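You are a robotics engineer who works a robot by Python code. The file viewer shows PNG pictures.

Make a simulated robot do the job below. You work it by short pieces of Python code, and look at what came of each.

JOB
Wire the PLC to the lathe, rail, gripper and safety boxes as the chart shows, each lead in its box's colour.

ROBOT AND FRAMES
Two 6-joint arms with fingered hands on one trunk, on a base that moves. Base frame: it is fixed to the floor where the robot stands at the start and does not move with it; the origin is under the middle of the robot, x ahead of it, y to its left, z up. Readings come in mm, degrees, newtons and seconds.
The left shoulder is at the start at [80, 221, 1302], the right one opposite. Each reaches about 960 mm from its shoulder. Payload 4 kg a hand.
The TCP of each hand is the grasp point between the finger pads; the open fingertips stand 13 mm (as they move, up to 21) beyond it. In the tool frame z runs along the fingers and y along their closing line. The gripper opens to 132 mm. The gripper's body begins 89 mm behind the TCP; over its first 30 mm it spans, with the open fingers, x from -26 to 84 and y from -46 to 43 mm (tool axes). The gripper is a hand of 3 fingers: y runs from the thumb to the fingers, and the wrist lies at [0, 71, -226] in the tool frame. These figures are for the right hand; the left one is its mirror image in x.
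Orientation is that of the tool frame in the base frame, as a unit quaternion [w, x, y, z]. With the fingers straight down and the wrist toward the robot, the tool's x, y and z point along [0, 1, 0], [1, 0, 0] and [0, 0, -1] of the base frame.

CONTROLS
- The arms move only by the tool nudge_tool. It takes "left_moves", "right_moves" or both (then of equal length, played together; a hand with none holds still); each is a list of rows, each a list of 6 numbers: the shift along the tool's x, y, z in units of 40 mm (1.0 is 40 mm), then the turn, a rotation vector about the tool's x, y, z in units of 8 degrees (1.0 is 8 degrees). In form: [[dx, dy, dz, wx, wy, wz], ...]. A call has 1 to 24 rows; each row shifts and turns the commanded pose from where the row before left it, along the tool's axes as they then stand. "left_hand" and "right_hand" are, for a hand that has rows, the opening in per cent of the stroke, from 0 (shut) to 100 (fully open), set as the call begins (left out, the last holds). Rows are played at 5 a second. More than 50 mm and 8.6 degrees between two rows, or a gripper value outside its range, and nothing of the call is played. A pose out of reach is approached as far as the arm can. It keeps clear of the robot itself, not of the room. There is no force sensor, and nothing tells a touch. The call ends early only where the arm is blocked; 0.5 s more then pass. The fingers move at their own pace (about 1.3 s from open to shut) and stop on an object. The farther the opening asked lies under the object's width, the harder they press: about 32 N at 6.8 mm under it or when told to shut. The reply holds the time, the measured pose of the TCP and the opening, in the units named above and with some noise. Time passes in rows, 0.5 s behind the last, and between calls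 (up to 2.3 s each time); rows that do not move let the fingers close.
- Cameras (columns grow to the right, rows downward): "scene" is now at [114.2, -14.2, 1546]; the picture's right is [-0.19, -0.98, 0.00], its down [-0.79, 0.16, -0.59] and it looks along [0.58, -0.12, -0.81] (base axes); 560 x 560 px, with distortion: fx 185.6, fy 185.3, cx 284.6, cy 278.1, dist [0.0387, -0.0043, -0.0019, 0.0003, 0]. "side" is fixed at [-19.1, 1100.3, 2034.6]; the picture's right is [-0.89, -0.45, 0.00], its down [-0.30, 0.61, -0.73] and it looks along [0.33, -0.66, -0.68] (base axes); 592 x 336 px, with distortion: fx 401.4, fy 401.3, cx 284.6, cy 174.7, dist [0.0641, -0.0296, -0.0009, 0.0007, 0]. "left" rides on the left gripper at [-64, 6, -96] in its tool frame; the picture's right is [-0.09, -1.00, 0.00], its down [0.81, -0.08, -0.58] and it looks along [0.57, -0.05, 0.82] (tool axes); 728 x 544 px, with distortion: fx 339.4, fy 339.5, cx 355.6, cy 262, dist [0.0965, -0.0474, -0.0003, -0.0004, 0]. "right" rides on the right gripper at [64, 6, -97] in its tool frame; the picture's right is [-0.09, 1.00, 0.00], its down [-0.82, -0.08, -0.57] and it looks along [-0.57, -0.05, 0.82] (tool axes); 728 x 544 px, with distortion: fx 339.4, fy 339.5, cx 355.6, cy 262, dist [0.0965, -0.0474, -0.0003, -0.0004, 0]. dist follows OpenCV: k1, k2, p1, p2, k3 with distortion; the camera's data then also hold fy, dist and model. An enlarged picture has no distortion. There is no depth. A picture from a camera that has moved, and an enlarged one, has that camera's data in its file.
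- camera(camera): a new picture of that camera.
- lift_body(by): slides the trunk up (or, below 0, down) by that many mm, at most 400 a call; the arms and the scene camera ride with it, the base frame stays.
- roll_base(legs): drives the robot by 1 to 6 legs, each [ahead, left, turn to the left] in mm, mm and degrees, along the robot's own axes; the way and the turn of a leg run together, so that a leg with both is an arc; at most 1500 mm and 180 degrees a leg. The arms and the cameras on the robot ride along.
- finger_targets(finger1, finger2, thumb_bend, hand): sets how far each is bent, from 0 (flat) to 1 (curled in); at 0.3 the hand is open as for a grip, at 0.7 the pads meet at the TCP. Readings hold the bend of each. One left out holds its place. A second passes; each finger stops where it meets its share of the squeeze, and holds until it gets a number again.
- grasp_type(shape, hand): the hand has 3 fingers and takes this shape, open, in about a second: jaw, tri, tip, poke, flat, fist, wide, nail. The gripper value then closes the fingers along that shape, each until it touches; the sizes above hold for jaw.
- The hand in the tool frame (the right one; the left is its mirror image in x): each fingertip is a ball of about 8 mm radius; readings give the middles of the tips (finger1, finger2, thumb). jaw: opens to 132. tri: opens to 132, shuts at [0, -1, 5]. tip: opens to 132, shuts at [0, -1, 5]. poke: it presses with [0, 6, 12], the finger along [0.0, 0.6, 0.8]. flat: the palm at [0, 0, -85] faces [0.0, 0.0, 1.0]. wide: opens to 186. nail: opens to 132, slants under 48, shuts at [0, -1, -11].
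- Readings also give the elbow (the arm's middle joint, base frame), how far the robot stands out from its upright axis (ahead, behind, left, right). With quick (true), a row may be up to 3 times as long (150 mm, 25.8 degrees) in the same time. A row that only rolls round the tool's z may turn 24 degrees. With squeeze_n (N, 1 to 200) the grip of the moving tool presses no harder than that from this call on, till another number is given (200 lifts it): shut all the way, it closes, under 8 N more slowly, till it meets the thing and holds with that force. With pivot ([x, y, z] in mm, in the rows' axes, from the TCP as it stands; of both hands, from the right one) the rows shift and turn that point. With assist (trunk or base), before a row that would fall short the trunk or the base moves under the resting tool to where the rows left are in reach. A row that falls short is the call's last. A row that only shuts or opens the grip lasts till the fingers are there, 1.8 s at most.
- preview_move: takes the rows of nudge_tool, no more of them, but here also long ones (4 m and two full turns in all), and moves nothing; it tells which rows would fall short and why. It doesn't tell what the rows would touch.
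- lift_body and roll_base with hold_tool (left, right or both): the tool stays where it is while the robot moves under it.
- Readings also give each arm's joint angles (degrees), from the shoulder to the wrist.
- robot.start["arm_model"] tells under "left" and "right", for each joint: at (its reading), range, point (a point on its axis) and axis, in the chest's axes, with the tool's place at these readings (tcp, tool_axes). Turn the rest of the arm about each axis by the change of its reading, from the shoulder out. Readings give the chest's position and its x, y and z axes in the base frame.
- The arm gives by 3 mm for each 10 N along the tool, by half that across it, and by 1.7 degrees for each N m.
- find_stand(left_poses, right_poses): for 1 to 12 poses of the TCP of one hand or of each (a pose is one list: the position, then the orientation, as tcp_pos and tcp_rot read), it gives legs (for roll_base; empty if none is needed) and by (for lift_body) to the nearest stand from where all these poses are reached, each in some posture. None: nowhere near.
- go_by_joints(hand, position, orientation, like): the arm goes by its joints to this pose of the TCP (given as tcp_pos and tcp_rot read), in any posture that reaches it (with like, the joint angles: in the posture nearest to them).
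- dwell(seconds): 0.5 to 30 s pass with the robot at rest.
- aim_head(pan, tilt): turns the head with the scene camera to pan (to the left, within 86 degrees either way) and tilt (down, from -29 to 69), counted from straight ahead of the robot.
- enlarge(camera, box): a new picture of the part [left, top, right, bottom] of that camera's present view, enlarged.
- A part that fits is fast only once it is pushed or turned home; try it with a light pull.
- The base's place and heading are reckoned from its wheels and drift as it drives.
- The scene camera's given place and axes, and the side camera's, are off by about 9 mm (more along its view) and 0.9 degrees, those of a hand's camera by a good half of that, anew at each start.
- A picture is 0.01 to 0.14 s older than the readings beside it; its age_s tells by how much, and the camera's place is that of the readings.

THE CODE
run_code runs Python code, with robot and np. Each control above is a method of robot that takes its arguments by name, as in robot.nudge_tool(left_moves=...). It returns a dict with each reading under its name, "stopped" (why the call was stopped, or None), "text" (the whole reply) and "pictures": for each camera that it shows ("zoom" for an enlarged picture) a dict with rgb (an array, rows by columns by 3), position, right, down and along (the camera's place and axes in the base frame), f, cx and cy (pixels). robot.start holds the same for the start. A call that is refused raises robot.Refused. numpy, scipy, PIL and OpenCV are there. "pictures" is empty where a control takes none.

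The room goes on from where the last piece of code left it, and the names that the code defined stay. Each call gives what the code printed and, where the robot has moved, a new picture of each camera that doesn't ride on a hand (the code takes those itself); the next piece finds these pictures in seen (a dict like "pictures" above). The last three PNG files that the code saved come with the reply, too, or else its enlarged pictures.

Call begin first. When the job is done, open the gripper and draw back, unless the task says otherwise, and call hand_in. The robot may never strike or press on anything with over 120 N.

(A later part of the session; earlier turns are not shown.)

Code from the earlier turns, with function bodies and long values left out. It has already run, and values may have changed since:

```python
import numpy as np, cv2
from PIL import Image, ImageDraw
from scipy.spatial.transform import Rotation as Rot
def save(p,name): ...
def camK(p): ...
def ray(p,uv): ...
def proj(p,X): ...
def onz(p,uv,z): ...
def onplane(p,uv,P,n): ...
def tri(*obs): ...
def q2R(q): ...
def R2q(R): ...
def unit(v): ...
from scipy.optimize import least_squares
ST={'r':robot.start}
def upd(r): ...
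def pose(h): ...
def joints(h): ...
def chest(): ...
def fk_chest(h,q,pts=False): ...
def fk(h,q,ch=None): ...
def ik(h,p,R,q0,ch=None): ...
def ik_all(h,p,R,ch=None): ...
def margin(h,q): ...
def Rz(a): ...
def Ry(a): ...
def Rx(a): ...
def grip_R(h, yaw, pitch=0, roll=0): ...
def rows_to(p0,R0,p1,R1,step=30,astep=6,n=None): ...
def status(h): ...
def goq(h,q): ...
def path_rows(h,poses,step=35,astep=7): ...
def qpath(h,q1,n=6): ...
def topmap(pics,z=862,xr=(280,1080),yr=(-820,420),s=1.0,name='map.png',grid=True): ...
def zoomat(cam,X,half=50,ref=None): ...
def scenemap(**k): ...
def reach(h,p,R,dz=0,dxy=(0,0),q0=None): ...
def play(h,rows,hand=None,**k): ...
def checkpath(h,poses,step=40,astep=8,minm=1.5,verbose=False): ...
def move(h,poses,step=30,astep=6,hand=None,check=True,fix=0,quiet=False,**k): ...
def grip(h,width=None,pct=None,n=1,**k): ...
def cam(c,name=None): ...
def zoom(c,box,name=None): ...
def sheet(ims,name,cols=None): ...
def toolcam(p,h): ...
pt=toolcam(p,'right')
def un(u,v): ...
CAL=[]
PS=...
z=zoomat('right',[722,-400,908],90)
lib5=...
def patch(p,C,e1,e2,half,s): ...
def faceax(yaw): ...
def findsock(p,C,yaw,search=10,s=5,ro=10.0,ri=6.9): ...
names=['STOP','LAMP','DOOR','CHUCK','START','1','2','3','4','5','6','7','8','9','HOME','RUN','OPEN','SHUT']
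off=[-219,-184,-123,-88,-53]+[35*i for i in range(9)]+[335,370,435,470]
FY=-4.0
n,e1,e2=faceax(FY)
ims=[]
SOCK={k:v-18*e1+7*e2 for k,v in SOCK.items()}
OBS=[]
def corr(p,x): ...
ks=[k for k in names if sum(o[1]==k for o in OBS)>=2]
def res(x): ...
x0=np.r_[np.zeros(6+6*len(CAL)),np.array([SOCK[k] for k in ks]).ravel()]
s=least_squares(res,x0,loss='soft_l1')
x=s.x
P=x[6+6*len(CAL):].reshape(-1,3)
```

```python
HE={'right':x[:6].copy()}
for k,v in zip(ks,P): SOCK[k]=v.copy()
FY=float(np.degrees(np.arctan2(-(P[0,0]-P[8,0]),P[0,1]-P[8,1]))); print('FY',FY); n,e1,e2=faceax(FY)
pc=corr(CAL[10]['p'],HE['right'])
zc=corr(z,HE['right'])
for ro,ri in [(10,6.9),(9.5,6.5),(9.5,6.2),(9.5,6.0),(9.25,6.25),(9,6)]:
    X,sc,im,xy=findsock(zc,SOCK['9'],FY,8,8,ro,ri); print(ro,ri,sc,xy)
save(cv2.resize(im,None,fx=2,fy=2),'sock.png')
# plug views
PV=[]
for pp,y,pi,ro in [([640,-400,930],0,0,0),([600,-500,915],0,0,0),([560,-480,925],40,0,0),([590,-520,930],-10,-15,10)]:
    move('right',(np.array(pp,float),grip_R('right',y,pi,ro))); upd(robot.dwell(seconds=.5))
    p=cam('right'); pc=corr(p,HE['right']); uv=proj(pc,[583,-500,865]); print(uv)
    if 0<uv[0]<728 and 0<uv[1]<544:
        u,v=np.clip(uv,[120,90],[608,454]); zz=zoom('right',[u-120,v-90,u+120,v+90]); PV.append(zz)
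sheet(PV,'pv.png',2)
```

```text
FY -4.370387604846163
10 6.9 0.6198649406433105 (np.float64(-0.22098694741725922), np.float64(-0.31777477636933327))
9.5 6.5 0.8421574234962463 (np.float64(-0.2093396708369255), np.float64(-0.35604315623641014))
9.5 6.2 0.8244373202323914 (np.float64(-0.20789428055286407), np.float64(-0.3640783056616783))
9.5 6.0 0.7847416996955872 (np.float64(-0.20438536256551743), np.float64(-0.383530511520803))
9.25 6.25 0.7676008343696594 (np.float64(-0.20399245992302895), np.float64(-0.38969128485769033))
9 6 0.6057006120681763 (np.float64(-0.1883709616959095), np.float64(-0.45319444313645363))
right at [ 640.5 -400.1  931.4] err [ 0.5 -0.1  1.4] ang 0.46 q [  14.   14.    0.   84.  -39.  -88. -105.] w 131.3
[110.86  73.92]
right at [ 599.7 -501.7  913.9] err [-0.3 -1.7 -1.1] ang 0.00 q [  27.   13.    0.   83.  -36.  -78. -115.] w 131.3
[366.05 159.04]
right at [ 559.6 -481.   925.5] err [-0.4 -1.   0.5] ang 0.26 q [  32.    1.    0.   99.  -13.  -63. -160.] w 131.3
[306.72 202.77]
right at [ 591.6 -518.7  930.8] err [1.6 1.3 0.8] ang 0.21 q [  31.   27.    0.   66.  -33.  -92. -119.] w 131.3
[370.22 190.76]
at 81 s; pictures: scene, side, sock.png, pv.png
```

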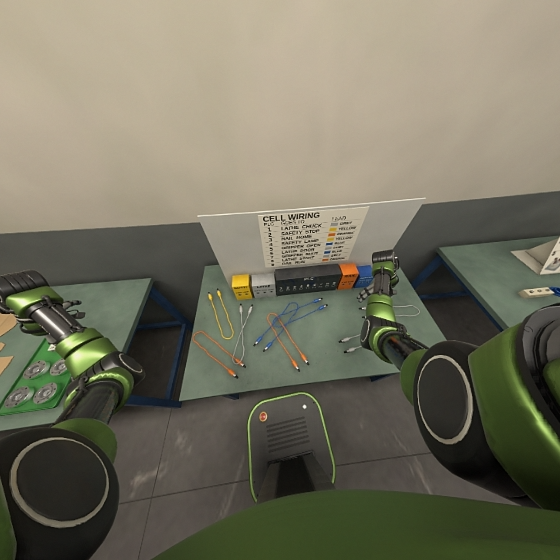

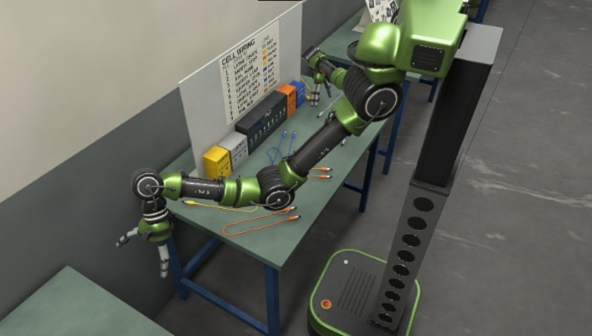

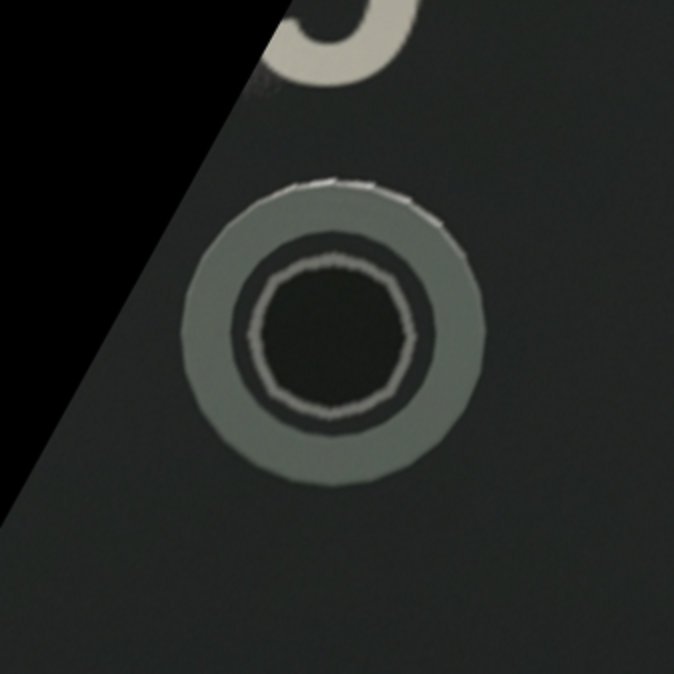

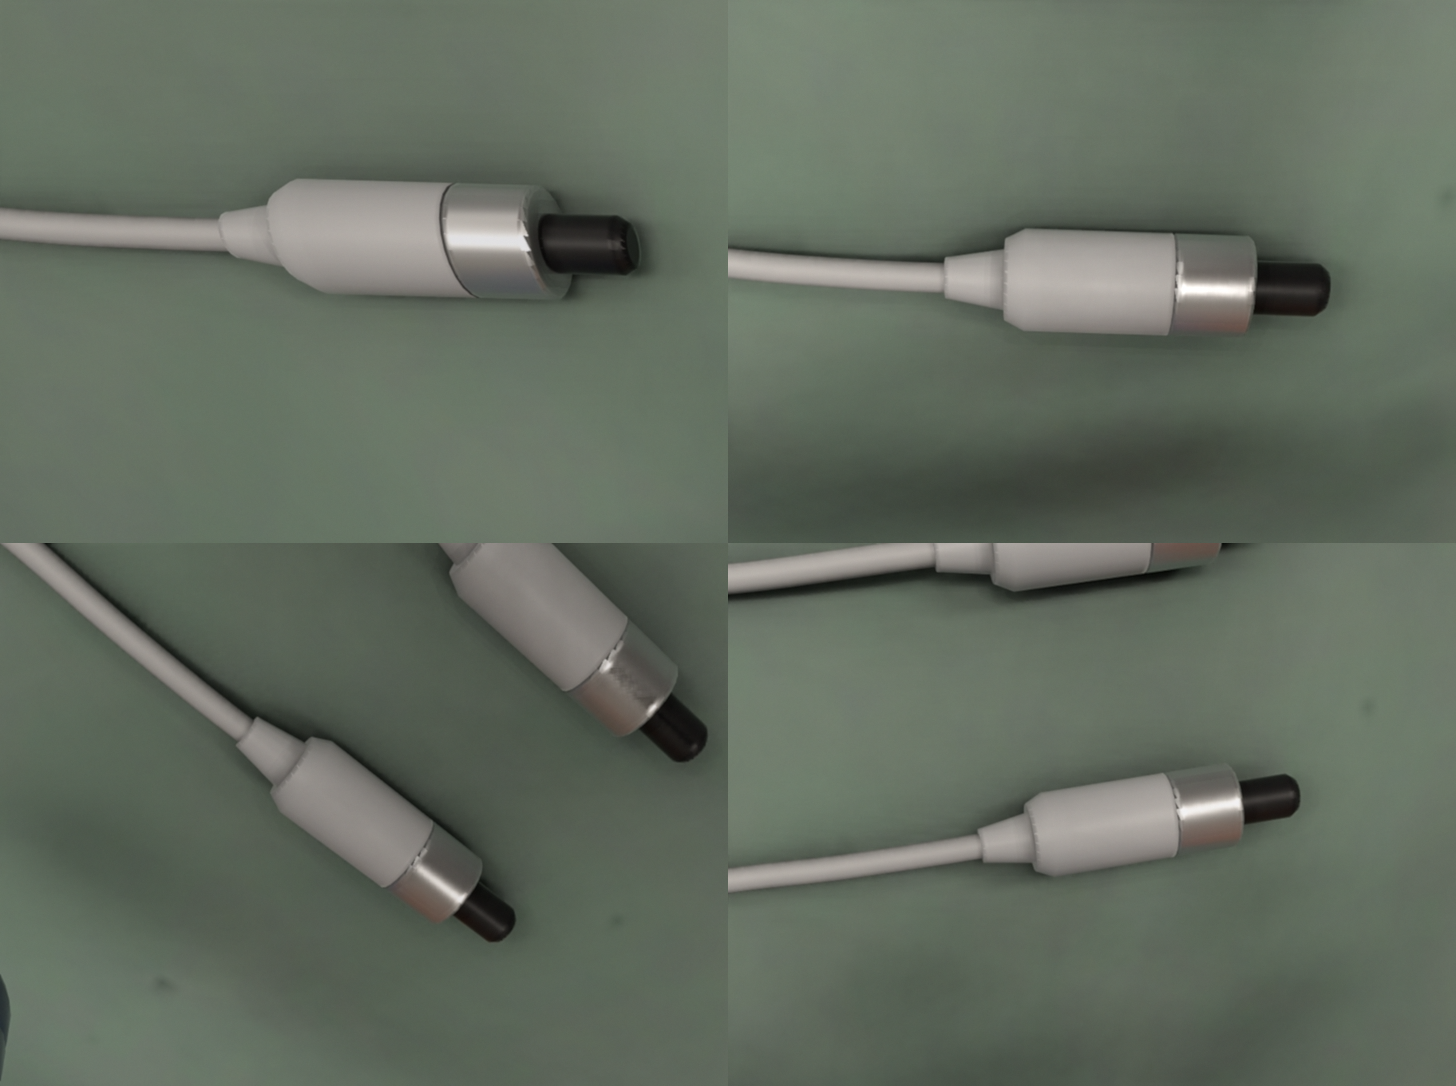

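```python
findsock.__defaults__=(10,5,9.5,6.45)
PVc=[corr(p,HE['right']) for p in PV]
tip=[(630,246),(1329-728,290),(507,931-543),(1299-728,792-543)]
rel=[(228,236),(946-728,278),(247,730-543),(981-728,846-543)]
A,ea=tri(*zip(PVc,tip));B,eb=tri(*zip(PVc,rel));print(A,ea,B,eb,np.linalg.norm(A-B))
a=unit(A-B); o=PVc[1]['position']; v=unit((A+B)/2-o); w=unit(np.cross(v,a)); 
im=patch(PVc[1],A-a*30,a,w,(40,14),16)
im=Image.fromarray(im); dr=ImageDraw.Draw(im)
for t in range(-70,11,2):
    dr.line([(t+70)*16,0,(t+70)*16,14 if t%10 else 30],fill=(255,255,0))
    if t%10==0: dr.text(((t+70)*16,32),str(t),fill=(255,255,0))
for t in range(-14,15,1): dr.line([0,(t+14)*16,10 if t%5 else 30,(t+14)*16],fill=(255,255,0))
im.save('plug.png')
```

```text
[ 590.94 -463.67  860.22] [1.2, 1.2, 0.9, 1.4] [ 583.74 -521.08  859.52] [1.1, 1.2, 0.8, 1.4] 57.865003837594394
at 81 s; pictures: plug.png
```

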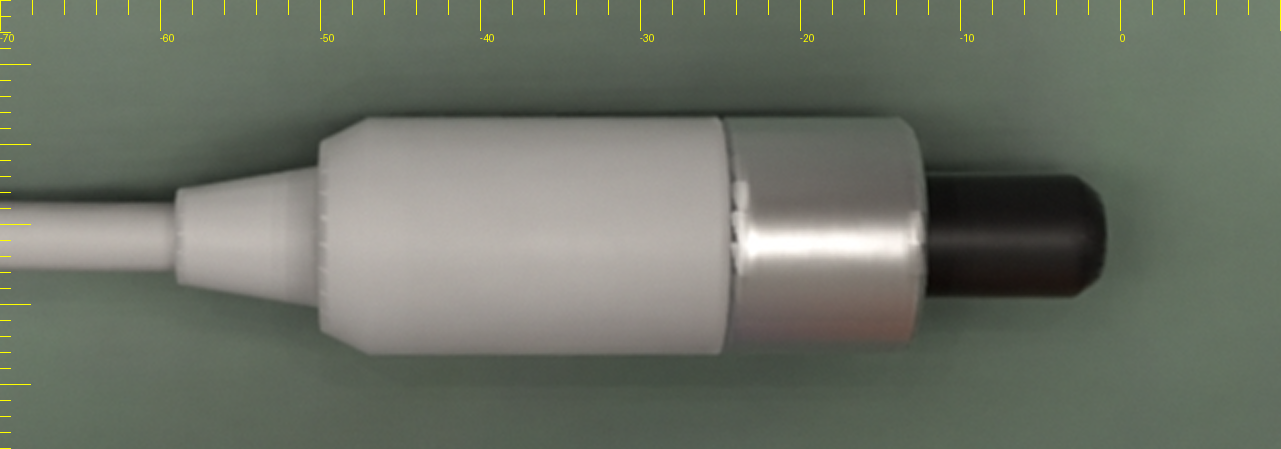

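```python
np.set_printoptions(precision=1)
pc=corr(CAL[7]['p'],HE['right'])
im=Image.fromarray(patch(pc,SOCK['6']+[0,0,30],e1,e2,(340,100),2)); dr=ImageDraw.Draw(im)
for zz in range(840,1031,10): dr.text((640,(932+100-zz)*2-5),'-%d'%zz,fill=(255,255,0))
im.save('face.png')
for qq in ([70,0,0,135,0,-70,-90],[80,10,0,140,0,-90,-90],[80,0,0,130,0,-60,-60]):
    T,R,Pp=fk('left',qq); print(T,Pp[3],Pp[5])
move('right',[(np.array([560,-400,1020.]),grip_R('right',20,0)),(np.array([560,-120,1000.]),grip_R('right',30,0))])
p=cam('right'); save(p['rgb'][::-1,::-1],'right.png')
z=zoomat('right',[590,-50,860],150); save(z['rgb'][::-1,::-1],'z.png')
```

```text
[ 438.5  663.8 1248.3] [ 193.6  256.5 1125.2] [ 285.5  508.9 1340.4]
[ 356.1  692.8 1305.9] [ 198.4  321.8 1137.5] [ 233.8  522.4 1414.9]
[ 352.7  743.8 1284.4] [ 187.3  258.2 1125.2] [ 236.9  540.1 1316.2]
right at [ 557.2 -120.2  997.1] err [-2.8 -0.2 -2.9] ang 0.29 q [ -25.    1.    0.  112.  -42. -104. -109.] w 131.3
at 85 s; pictures: scene, side, face.png, right.png, z.png
```

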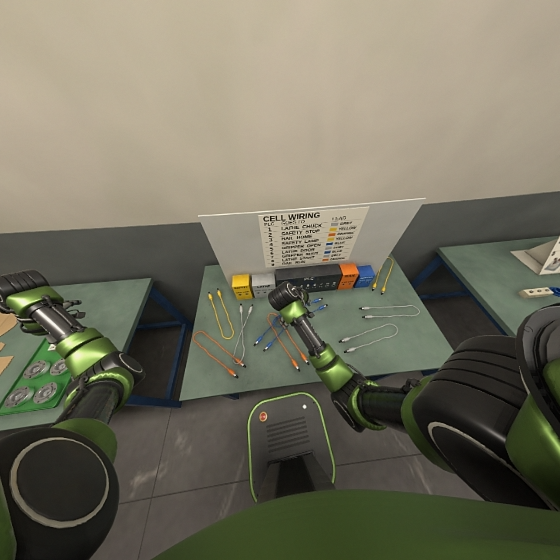

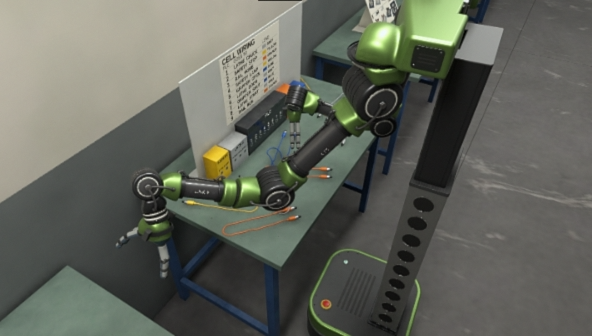

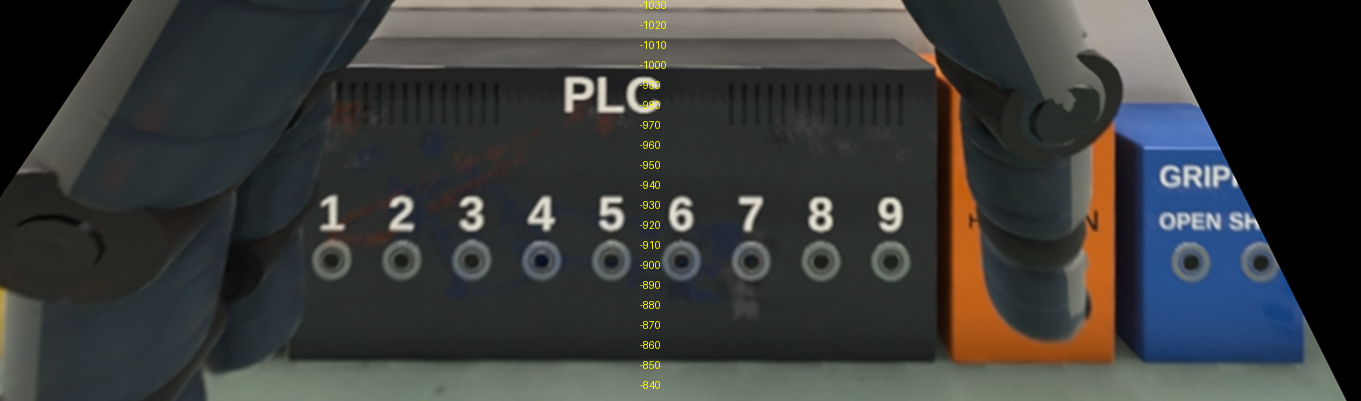

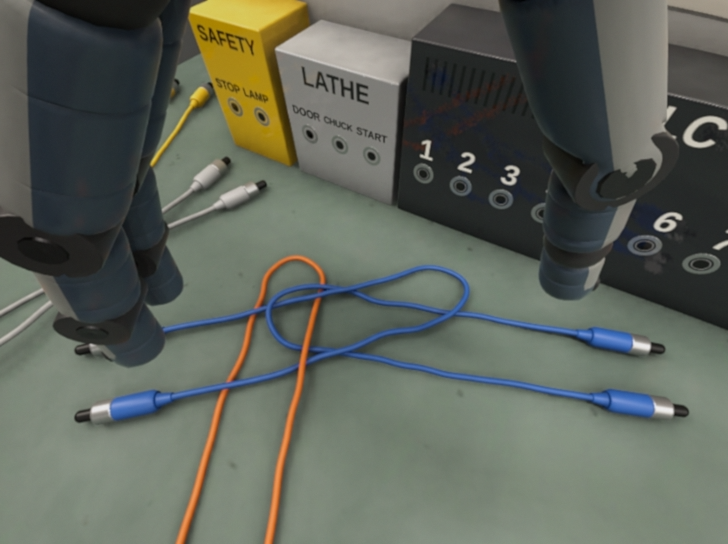

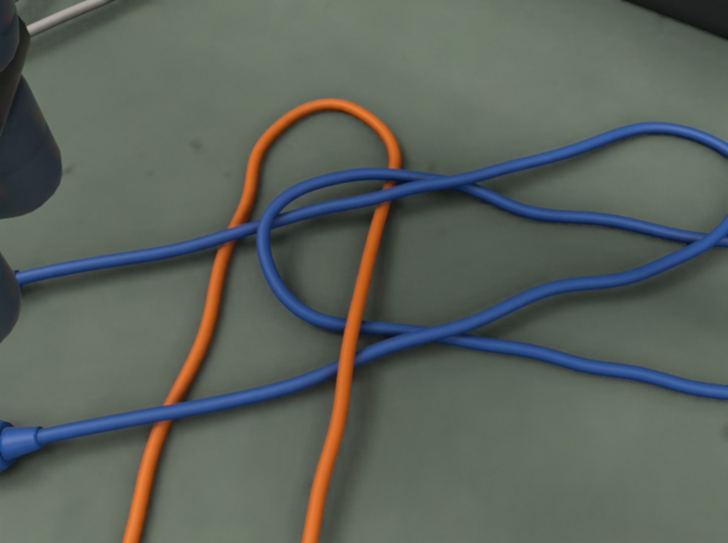

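```python
move('left',qpath('left',[80,5,0,135,-5,-75,-70],4))
r=upd(robot.roll_base(legs=[[-30,210,0]])); print(r['robot x, y, heading'],r['stopped'],r['stands out'])
status('right')
lib6=r'''
ZT=852.0; ZP=859.5
def hcam(h='right'): return corr(cam(h),HE[h])
def hzoom(X,half=100,h='right',ref=None): 
    ref=ref or hcam(h)
    return corr(zoomat(h,X,half,ref),HE[h])
PROF=[(0,2.3),(2,3.8),(12,3.8),(12,6.8),(12.8,7.4),(24,7.4),(46,7.4),(49,6.0),(49,4.35),(58,3.0)]
def plug_outline(p,tip,a):
    o=np.array(p['position']); w=unit(np.cross(a,tip-a*25-o)); v=np.cross(w,a); L=[]
    for sg in (1,-1):
        pts=[]
        for s,r in PROF:
            C=tip-a*s; D=np.dot(C-o,v); k=r/D
            pts.append(C+r*(sg*w*np.sqrt(1-k*k)-v*k))
        L.append(proj(p,pts))
    for s,r in [(0,2.3),(2,3.8),(12.8,7.4),(24,7.4),(46,7.4),(49,6.),(58,3.)]:
        t=np.linspace(-np.pi/2,np.pi/2,15)
        L.append(proj(p,[tip-a*s+r*(w*np.sin(x)-v*np.cos(x)) for x in t]))
    return L
def draw_plug(p,tip,a,im=None,col=(255,0,255)):
    im=np.ascontiguousarray(p['rgb']).copy() if im is None else im
    for l in plug_outline(p,tip,a): cv2.polylines(im,[np.round(l*16).astype(np.int32)],False,col,1,cv2.LINE_AA,4)
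    return im
def dirv(yaw,el=0): return Rz(yaw)@Ry(-el)@[1,0,0]
def coarse_plug(p,tip0,yaw0,rad=25,dyaw=25,s=2):
    C=np.array([tip0[0],tip0[1],ZP]); best=(-9,)
    big=patch(p,C,[1,0,0],[0,1,0],90,s).astype(np.float32)+1
    ch=big/big.sum(2,keepdims=True); ok=big.sum(2)>40
    g=(big[...,1]>big[...,0]*1.04)&(big[...,1]>big[...,2]*1.04)&ok
    med=np.median(ch[g],0); br=np.median(big.sum(2)[g])
    for yaw in np.arange(yaw0-dyaw,yaw0+dyaw+.1,2.5):
        a=dirv(yaw); w=dirv(yaw+90)
        im=patch(p,C-a*25,a,w,(rad+32,rad+13),s).astype(np.float32)+1
        valid=im.sum(2)>4
        cd=np.linalg.norm(im/im.sum(2,keepdims=True)-med,axis=2); rel=im.sum(2)/br
        dark=(np.clip((0.55-rel)/0.2,0,1)*valid).astype(np.float32)
        body=(np.clip((cd-0.015)/0.015,0,1)*(1-dark)*valid).astype(np.float32)
        S,W=np.meshgrid(25-np.arange(-32*s,32*s+1)/s,np.abs(np.arange(-13*s,13*s+1)/s))
        f=lambda I,M:cv2.matchTemplate(I,(M/M.sum()).astype(np.float32),cv2.TM_CCORR)
        sc=f(dark,(S>1)&(S<9)&(W<3.5))-f(dark,((S>-6)&(S<-1)&(W<5))|((S>16)&(S<46)&(W<6)))+f(body,(S>26)&(S<46)&(W<7))-f(body,((S>26)&(S<48)&(W>8.5))|((S>52)&(W>5)&(W<9)))
        j,i=np.unravel_index(np.argmax(sc),sc.shape)
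        if sc[j,i]>best[0]: best=(float(sc[j,i]),C+a*(i/s-rad)+w*(j/s-rad),float(yaw))
    return best
def plug_samples(o,tip,a,parts):
    w=unit(np.cross(a,tip-a*25-o)); v=np.cross(w,a); P=[];N=[];K=[]
    def sil(s,r,sg,k_):
        C=tip-a*s; k=r/np.dot(C-o,v); nn=sg*w*np.sqrt(1-k*k)-v*k; P.append(C+r*nn); N.append(nn); K.append(k_)
    def circ(s,r,angs,k_,sgn=1):
        for x in np.radians(angs):
            P.append(tip-a*s+r*(w*np.sin(x)-v*np.cos(x))); N.append(a*sgn); K.append(k_)
    for sg in (1,-1):
        if 'pin' in parts:
            for s in parts['pin']: sil(s,3.8,sg,'pin')
        if 'body' in parts:
            for s in parts['body']: sil(s,7.4,sg,'body')
    return P,N,K,w,v,circ
def edge_at(im,uv,nv,rng):
    t=np.arange(-rng,rng+.01,.5); tv=np.array([-nv[1],nv[0]])
    pts=uv+t[None,:,None]*nv+np.arange(-2,3)[:,None,None]*tv
    pr=cv2.remap(im,pts[...,0].astype(np.float32),pts[...,1].astype(np.float32),cv2.INTER_LINEAR,borderMode=cv2.BORDER_REPLICATE).mean(0)
    return t,pr
'''
open('lib6.py','w').write(lib6); exec(lib6)
move('right',[(np.array([600,110,1000.]),grip_R('right',10,0)),(np.array([655,100,945.]),grip_R('right',-5,0))])
upd(robot.dwell(seconds=.5))
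p=hcam(); save(p['rgb'][::-1,::-1],'right.png')
z=hzoom([700,110,ZP],150,ref=p)
im=None
for t0,y0 in [([733,135],0),([718,75],-25)]:
    sc,tip,yaw=coarse_plug(z,t0,y0); print(sc,tip,yaw); im=draw_plug(z,tip,dirv(yaw),im)
save(im[::-1,::-1],'z.png')
for k,o in zip(names[:5],[-219,-184,-123,-88,-53]):
    X,sc,_,xy=findsock(p,SOCK['1']+e1*o,FY,10); print(k,X,sc,xy)
```

```text
left at [ 337.4  735.3 1300.8] err [-1.8 -1.2  1.8] ang 0.07 q [ 81.   5.   0. 136.  -4. -76. -70.] w 131.7
[72.7, 211.8, 0.2] None [508.0, 290.0, 796.0, 312.0]
right p [528.3  93.6 998.8] q [ -25.4    1.3    0.   111.7  -41.4 -104.4 -108.8] w 131.3 stopped None t 91.0
right at [654.   96.3 944.7] err [-1.  -3.7 -0.3] ang 0.28 q [ -19.   25.    0.   71.  -39. -110.  -75.] w 131.3
1.959575891494751 [737.  135.5 859.5] 0.0
1.9732270240783691 [720.4  75.6 859.5] -22.5
STOP [763.2 129.7 903.3] 0.815022885799408 (np.float64(2.488726472854614), np.float64(-0.9481019914150242))
LAMP [760.6  95.3 903.1] 0.8162248730659485 (np.float64(2.029695594310761), np.float64(-0.7890172451734543))
DOOR [756.1  36.8 902.6] 0.8306214809417725 (np.float64(-0.2997689127922065), np.float64(-0.25652887225151133))
CHUCK [753.5   2.4 902.5] 0.8287257552146912 (np.float64(-0.8084411196410652), np.float64(-0.12223867774009634))
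START [750.9 -31.2 901.8] 0.08529022336006165 (np.float64(-2.102641314268112), np.float64(0.5841456741094593))
at 94 s; pictures: scene, side, right.png, z.png
```

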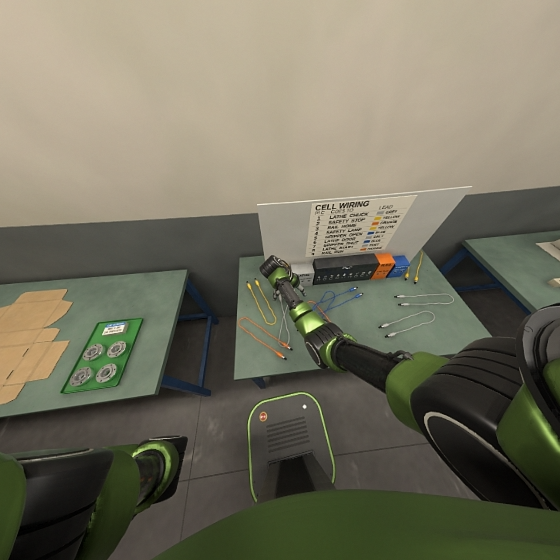

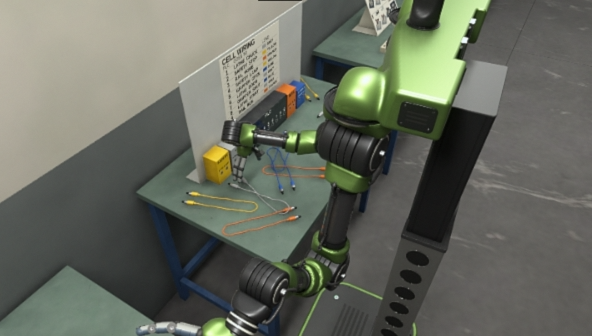

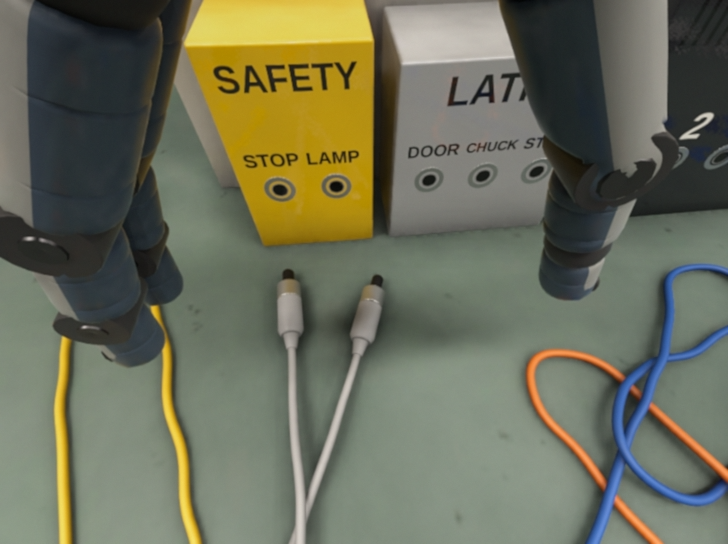

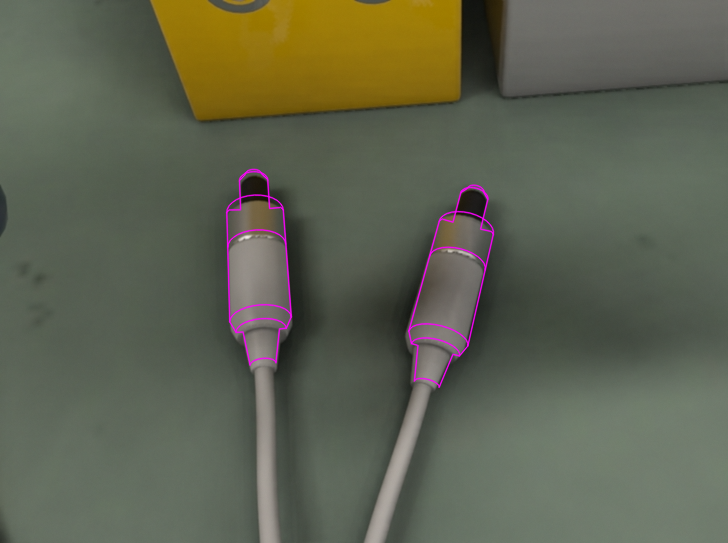

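```python
lib7=r'''
from scipy.spatial import ConvexHull
PARTS={'pin':[(0,2.3),(2,3.8),(12,3.8)],'body':[(12,6.8),(12.8,7.4),(46,7.4),(49,6.0)],'rel':[(49,4.35),(58,3.0)]}
def pframe(a):
    w=unit(np.cross([0.01,0.02,1.],a)); return np.array([a,w,np.cross(a,w)]).T
def pin_proj(p,X):
    K,d,R,o=camK(p)
    if np.any(d): return proj(p,X)
    Y=(X-o)@R; return np.c_[K[0,0]*Y[:,0]/Y[:,2]+K[0,2],K[1,1]*Y[:,1]/Y[:,2]+K[1,2]]
def model_samples(p,tip,F,smax=58,occ=None,sp=1.0):
    t=np.linspace(0,2*np.pi,48,endpoint=False); H={}; S=[]
    o=np.array(p['position']); pxmm=p['f']/np.dot(tip-F[:,0]*25-o,p['along'])
    for k,pr in PARTS.items():
        L=np.concatenate([np.c_[np.full(48,-s),r*np.cos(t),r*np.sin(t)] for s,r in pr]); uv=pin_proj(p,tip+L@F.T)
        hv=ConvexHull(uv).vertices; H[k]=(L[hv],uv[hv])
    behind=np.dot(tip-F[:,0]*12-o,F[:,0])>0
    for k,(L,uv) in H.items():
        acc=0
        for i in range(len(L)):
            j=(i+1)%len(L); e=uv[j]-uv[i]; ln=np.linalg.norm(e)
            if ln<1e-6: continue
            while acc<ln:
                f=acc/ln; acc+=sp*pxmm; Lp=L[i]*(1-f)+L[j]*f; u=uv[i]+e*f
                if -Lp[0]>smax or -Lp[0]>57: continue
                hid=False
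                for k2,(L2,uv2) in H.items():
                    if k2==k or (k=='body' and k2=='pin' and behind): continue
                    if cv2.pointPolygonTest(uv2.astype(np.float32),(float(u[0]),float(u[1])),True)>-0.4*pxmm: hid=True
                if not hid: S.append((Lp,np.array([e[1],-e[0]])/ln,k))
            acc-=ln
    if smax>24:
        for x in t:
            Lp=np.array([-24,7.4*np.cos(x),7.4*np.sin(x)]); nn=F@np.array([0,np.cos(x),np.sin(x)]); X=tip+F@Lp
            vv=unit(o-X); vp=unit(vv-F[:,0]*np.dot(vv,F[:,0]))
            if np.dot(nn,vp)>0.35:
                uv=pin_proj(p,np.array([X,X+F@np.array([0,-np.sin(x),np.cos(x)])*.1])); e=unit(uv[1]-uv[0]); S.append((Lp,np.array([e[1],-e[0]]),'ring'))
    uv=pin_proj(p,tip+np.array([s[0] for s in S])@F.T); Hh,W=p['rgb'].shape[:2]; keep=[]
    for s,u in zip(S,uv):
        if not(3<u[0]<W-4 and 3<u[1]<Hh-4): continue
        if occ is not None and occ[int(u[1]),int(u[0])]: continue
        keep.append(s)
    return keep,pxmm
def fit_plug(ps,tip,a,prior,smax=58,occ=None,rngs=(3,2,1.2,.8,.5,.4),dbg=None):
    if isinstance(ps,dict): ps=[ps]; occ=[occ]
    elif occ is None: occ=[None]*len(ps)
    ims=[np.log(cv2.GaussianBlur(np.asarray(p['rgb']).astype(np.float32),(0,0),1.0)+25) for p in ps]
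    tip=np.array(tip,float); a=unit(a)
    for rng in rngs:
        F=pframe(a); D=[]
        for p,im,oc in zip(ps,ims,occ):
            S,pxmm=model_samples(p,tip,F,smax,oc)
            if not S: continue
            L=np.array([s[0] for s in S]); N=np.array([s[1] for s in S]); uv=pin_proj(p,tip+L@F.T); tg=[];wt=[]
            for u,nv in zip(uv,N):
                t,pr=edge_at(im,u,nv,max(rng*pxmm,2.5)); dg=np.gradient(pr,axis=0)*2; m=dg.mean(1,keepdims=True)
                g=np.sqrt(m[:,0]**2+9*((dg-m)**2).mean(1))
                g2=g*np.exp(-.5*(t/(max(rng*pxmm,2.5)*.9))**2); g2[[0,-1]]=0
                pk=(g>=np.roll(g,1))&(g>=np.roll(g,-1)); i=np.argmax(g2*pk)
                tg.append(u+nv*t[i]); wt.append(min(g[i]/0.04,1.0)*(i>0))
            D.append((p,L,N,np.array(tg),np.array(wt),pxmm))
        def par(x):
            dR=Rot.from_rotvec(F@np.array([0,x[3],x[4]])/57.3).as_matrix(); return tip+x[:3],dR@F
        def f(x):
            t2,F2=par(x); out=[]
            for p,L,N,tg,wt,pxmm in D:
                r=((pin_proj(p,t2+L@F2.T)-tg)*N).sum(1)/pxmm; c=max(rng/4,.1)
                out.append(wt*np.sign(r)*np.sqrt(np.log1p((r/c)**2)+1e-12)*c/.25)
            return np.r_[np.concatenate(out),prior(t2,F2[:,0])]
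        s=least_squares(f,np.zeros(5)+1e-4,max_nfev=25); tip,F2=par(s.x); a=F2[:,0]
    rr=np.concatenate([((pin_proj(p,tip+L@F2.T)-tg)*N).sum(1)/pxmm+(wt<.3)*9 for p,L,N,tg,wt,pxmm in D])
    inl=float(np.mean(np.abs(rr)<.2))
    if dbg is not None:
        for p,L,N,tg,wt,pxmm in D:
            im=np.ascontiguousarray(p['rgb']).copy()
            for u,t_,w in zip(pin_proj(p,tip+L@F2.T),tg,wt):
                cv2.circle(im,tuple(np.round(u*16).astype(int).tolist()),20,(255,0,255) if (np.linalg.norm(u-t_)<.2*pxmm and w>.3) else (0,255,255),-1,cv2.LINE_AA,4)
            dbg.append(im[::-1,::-1])
    return tip,a,inl
def yawel(a): return float(np.degrees(np.arctan2(a[1],a[0]))),float(np.degrees(np.arcsin(a[2])))
def table_prior(sz=.3,se=.5): return lambda t,a: np.array([((t-a*30)[2]-ZP)/sz,np.degrees(a[2])/se])
'''
open('lib7.py','w').write(lib7); exec(lib7)
dbg=[]
for t0,y0 in [([737,135.5,ZP],0),([720.4,75.6,ZP],-22.5)]:
    for pr in (table_prior(),table_prior(20,20)):
        tip,a,inl=fit_plug(z,t0,dirv(y0),pr,dbg=dbg); print(tip,yawel(a),inl)
for pp in PVc:
    tip,a,inl=fit_plug(pp,A-[0,1,0],unit(A-B),table_prior(20,20),dbg=dbg); print(tip,yawel(a),inl)
sheet([dbg[1],dbg[3],dbg[4],dbg[6]],'dbg.png',2)
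```

```text
[734.8 135.4 859.3] (0.0006414023638970115, -0.21186875035900504) 0.8962962962962963
[734.8 135.4 859.2] (0.19390329482051222, -1.3388845670492442) 0.8582089552238806
[719.2  76.1 859.2] (-23.284268209817895, -0.37841175391535004) 0.9057971014492754
[719.1  76.2 859.1] (-23.158390628161168, -1.2910359568809466) 0.9343065693430657
[ 590.  -462.9  859. ] (82.80275513063853, 0.8169394367965833) 0.9517241379310345
[ 591.7 -464.9  859.8] (82.83471762200685, 0.6162146965847932) 0.9415584415584416
[ 591.  -464.7  859.6] (82.44798378262729, -0.3201221163587983) 0.875
[ 591.8 -462.3  858.5] (82.77717296122466, 0.7403653571376995) 0.9664429530201343
at 94 s; pictures: dbg.png
```

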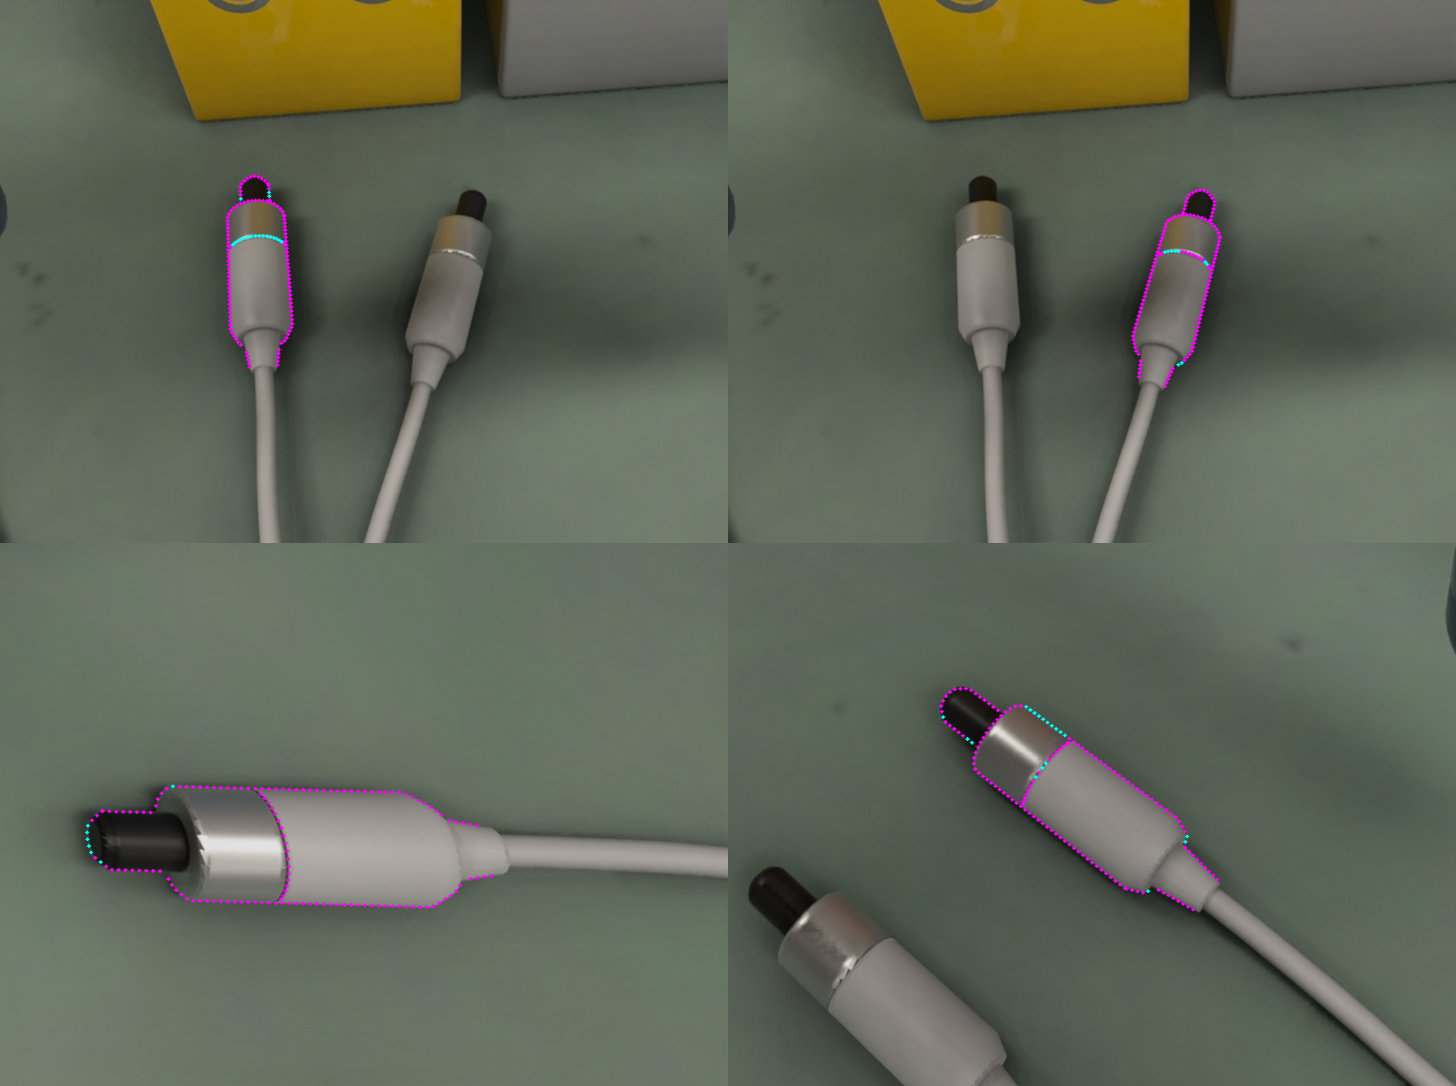

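```python
for w in (45,36,30,26): grip('right',w)
def grasp_pose(tip,yaw,sg=36,pitch=3,dz=0.0,h='right'):
    R=grip_R(h,yaw,pitch); C=np.array([tip[0],tip[1],ZP+1.3+dz])-dirv(yaw)*sg
    return C-R@np.array([0,-0.5,4.5]),R
tip,a,inl=fit_plug(z,[719.2,76.1,ZP],dirv(-23.2),table_prior()); yaw=yawel(a)[0]
Pg,Rg=grasp_pose(tip,yaw); print(Pg,ik('right',Pg,Rg,joints('right')),ik('right',Pg+[0,0,40],Rg,joints('right')))
```

```text
right w 44.1 bend [0.57, 0.57, 0.57] tips [[12.5, 30.6, 5.0], [-11.7, 30.0, 5.1], [0.2, -30.8, 4.1]]
right w 35.7 bend [0.6, 0.6, 0.59] tips [[12.0, 25.5, 5.3], [-11.6, 25.2, 5.7], [0.0, -27.1, 3.3]]
right w 29.5 bend [0.62, 0.62, 0.61] tips [[12.1, 22.0, 4.9], [-11.7, 21.8, 4.8], [0.4, -23.3, 4.9]]
right w 26.4 bend [0.63, 0.63, 0.62] tips [[12.1, 20.5, 4.2], [-10.8, 19.9, 5.7], [-0.6, -20.9, 3.0]]
[686.1  90.9 865.3] (array([-17.1,  38.9,   0. ,  33.2, -31.3, -97.6, -45.5]), 4.05750505463094e-13) (array([ -17.1,   34.7,    0. ,   47.7,  -32.5, -106.4,  -51.1]), 5.212857004165575e-13)
at 99 s; pictures: scene, side
```

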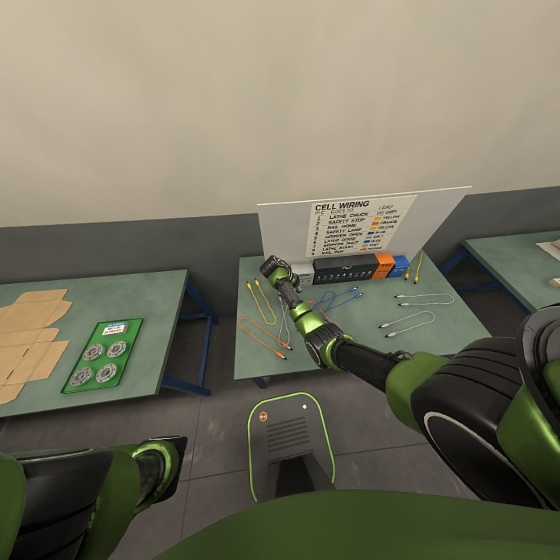

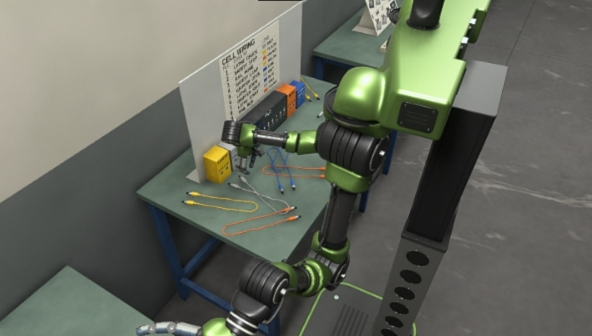

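```python
lib8=r'''
def finger_mask(p,h='right',grow=1.8):
    T,R=pose(h); tips=np.array(ST['r'][h+'_fingertips'],float); H,W=p['rgb'].shape[:2]; m=np.zeros((H,W),np.uint8)
    for i,t in enumerate(tips):
        sg=1 if i<2 else -1; t=t.copy(); t[0]=np.sign(t[0])*12 if i<2 else 0; t[2]=4.6
        for l in np.arange(0,62,3):
            c=t+np.array([0,sg*.6,-.8])*min(l,26)+np.array([0,sg*.38,-.92])*max(l-26,0); r=8+grow+min(l,30)/10
            X=T+R@c; d=np.dot(X-p['position'],p['along']); uv=pin_proj(p,X[None])[0]
            cv2.circle(m,(int(uv[0]),int(uv[1])),int(r*p['f']/d*1.03),1,-1)
    return m>0
def look_tool(c=(-8,0,4.5),half=100,h='right'):
    T,R=pose(h); return hzoom(T+R@np.array(c,float),half,h)
def fresh():
    return upd(robot.dwell(seconds=.5))
'''
open('lib8.py','w').write(lib8); exec(lib8)
move('right',(Pg+[0,0,22],Rg),step=20,fix=1); fresh()
z=hzoom(tip-a*28,100); dbg=[]; oc=finger_mask(z)
tip2,a2,inl=fit_plug(z,tip,a,table_prior(),occ=oc,dbg=dbg); print(tip2,yawel(a2),inl,tip2-tip)
im=dbg[0].copy(); cs,_=cv2.findContours(oc[::-1,::-1].astype(np.uint8),cv2.RETR_LIST,cv2.CHAIN_APPROX_NONE); im=np.ascontiguousarray(im); cv2.drawContours(im,cs,-1,(255,255,0),1); save(im,'dbg.png')
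```

```text
right at [687.   91.1 888. ] err [0.9 0.2 0.7] ang 0.26 q [ -17.   35.    0.   45.  -32. -104.  -50.] w 27.4
[719.3  75.8 859.2] (-23.26275619045508, -0.4799693179584547) 0.9925373134328358 [ 0.1 -0.4 -0. ]
at 101 s; pictures: scene, side, dbg.png
```

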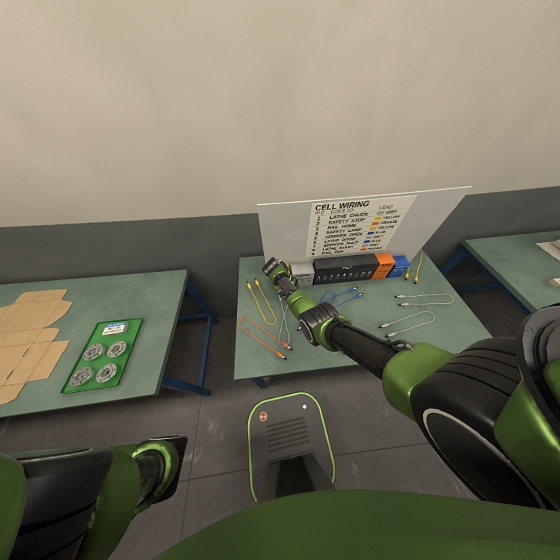

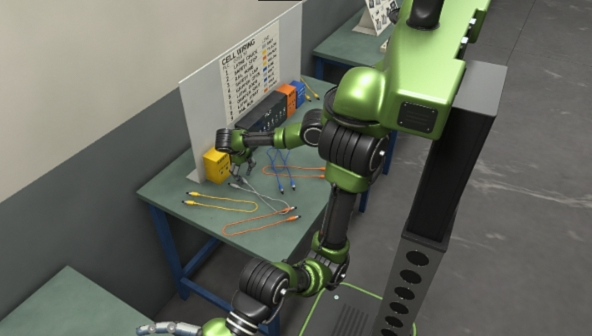

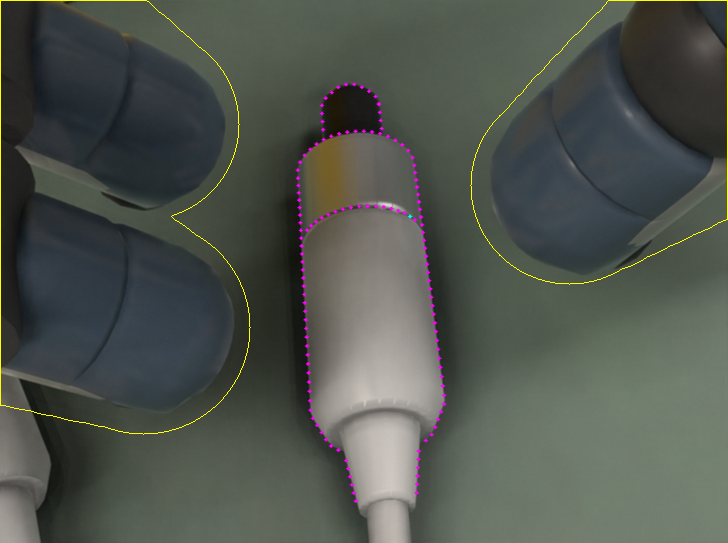

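```python
tip,a=tip2,a2; yaw=yawel(a)[0]
Pg,Rg=grasp_pose(tip,yaw)
move('right',(Pg+[0,0,4],Rg),step=10); move('right',(Pg,Rg),step=5)
def inhand(t0,a0,dbg,h='right',rngs=(3,2,1.2,.8,.5,.4),sz=2.0,se=6):
    T,R=pose(h); z=look_tool(h=h); oc=finger_mask(z,h)
    def pr(t,a):
        tt=R.T@(t-T); aa=R.T@a; c=tt-aa*(tt[0]/aa[0])
        return np.array([(c[2]-5)/sz,np.degrees(aa[2]-a0[2])/se])
    t,a,inl=fit_plug(z,T+R@t0,R@a0,pr,occ=oc,dbg=dbg,rngs=rngs)
    tt=R.T@(t-T); aa=R.T@a; c=tt-aa*(tt[0]/aa[0])
    print('in hand: tip',tt,'axis at x=0',c[1:],'yaw %.1f pitch %.1f'%(np.degrees(aa[1]),np.degrees(aa[2])),'inl %.2f'%inl)
    return tt,aa,inl
dbg=[]; T,R=pose('right'); tt,aa,_=inhand(R.T@(tip-T),R.T@a,dbg)
grip('right',pct=0); fresh(); status('right')
tt,aa,_=inhand(tt,aa,dbg)
sheet(dbg,'dbg.png')
```

```text
right at [686.6  91.8 869.8] err [0.4 1.3 0.5] ang 0.18 q [ -17.   37.    0.   38.  -31. -100.  -47.] w 27.4
right at [687.7  90.  866.5] err [ 1.5 -0.5  1.2] ang 0.42 q [-17.  38.   0.  36. -31. -99. -46.] w 27.4
in hand: tip [-34.   -0.4  10. ] axis at x=0 [-0.5  7.5] yaw 0.2 pitch 4.2 inl 0.95
right w 10.2 bend [0.7, 0.7, 0.68] tips [[12.2, 8.4, 4.2], [-12.2, 8.1, 3.0], [0.3, -7.0, 0.4]]
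right p [687.6  89.2 871. ] q [-16.9  37.5   0.   36.6 -31.3 -99.4 -46.3] w 10.2 stopped None t 104.7
in hand: tip [-30.3  -1.8   8.6] axis at x=0 [-0.3  6. ] yaw -2.7 pitch 4.9 inl 0.73
at 105 s; pictures: scene, side, dbg.png
```

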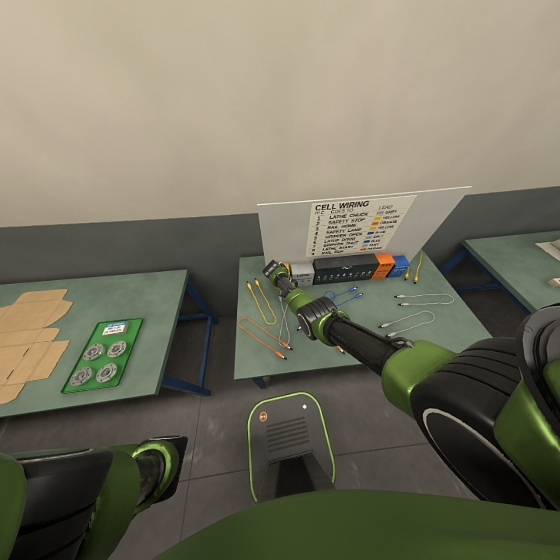

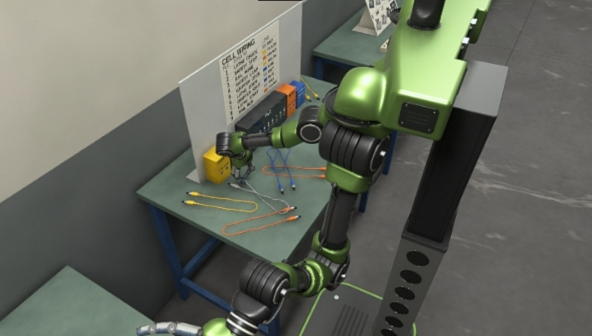

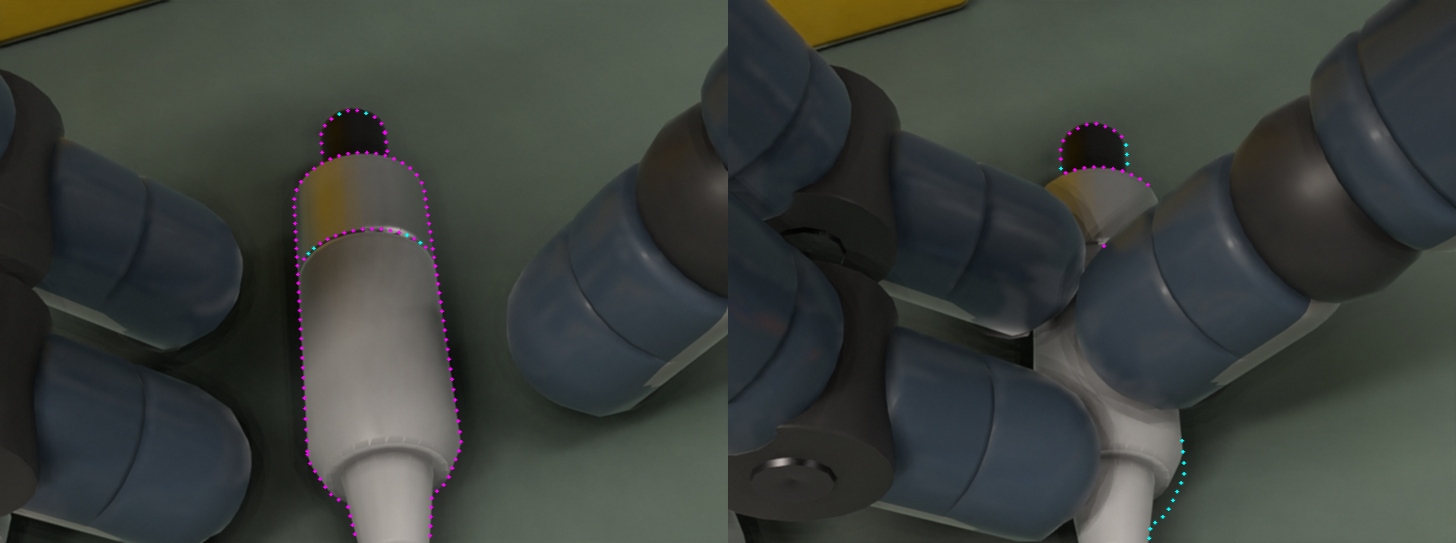

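```python
grip('right',28); fresh(); status('right')
dbg=[]; z=look_tool(); oc=finger_mask(z)
tip,a,inl=fit_plug(z,tip,a,table_prior(3,3),occ=oc,dbg=dbg); print(tip,yawel(a),inl)
T,R=pose('right'); print(R.T@(tip-T))
sheet(dbg,'dbg.png')
```

```text
right w 28.8 bend [0.61, 0.62, 0.61] tips [[11.9, 21.8, 5.2], [-12.8, 22.6, 5.4], [-0.4, -23.2, 5.0]]
right p [687.4  89.6 865.6] q [-16.9  37.5   0.   35.9 -31.2 -98.7 -46. ] w 28.8 stopped None t 106.5
[721.7  74.  858.3] (-25.21530483637191, -0.7243649340538812) 0.9763779527559056
[-37.3  -0.6   9.3]
at 107 s; pictures: scene, side, dbg.png
```

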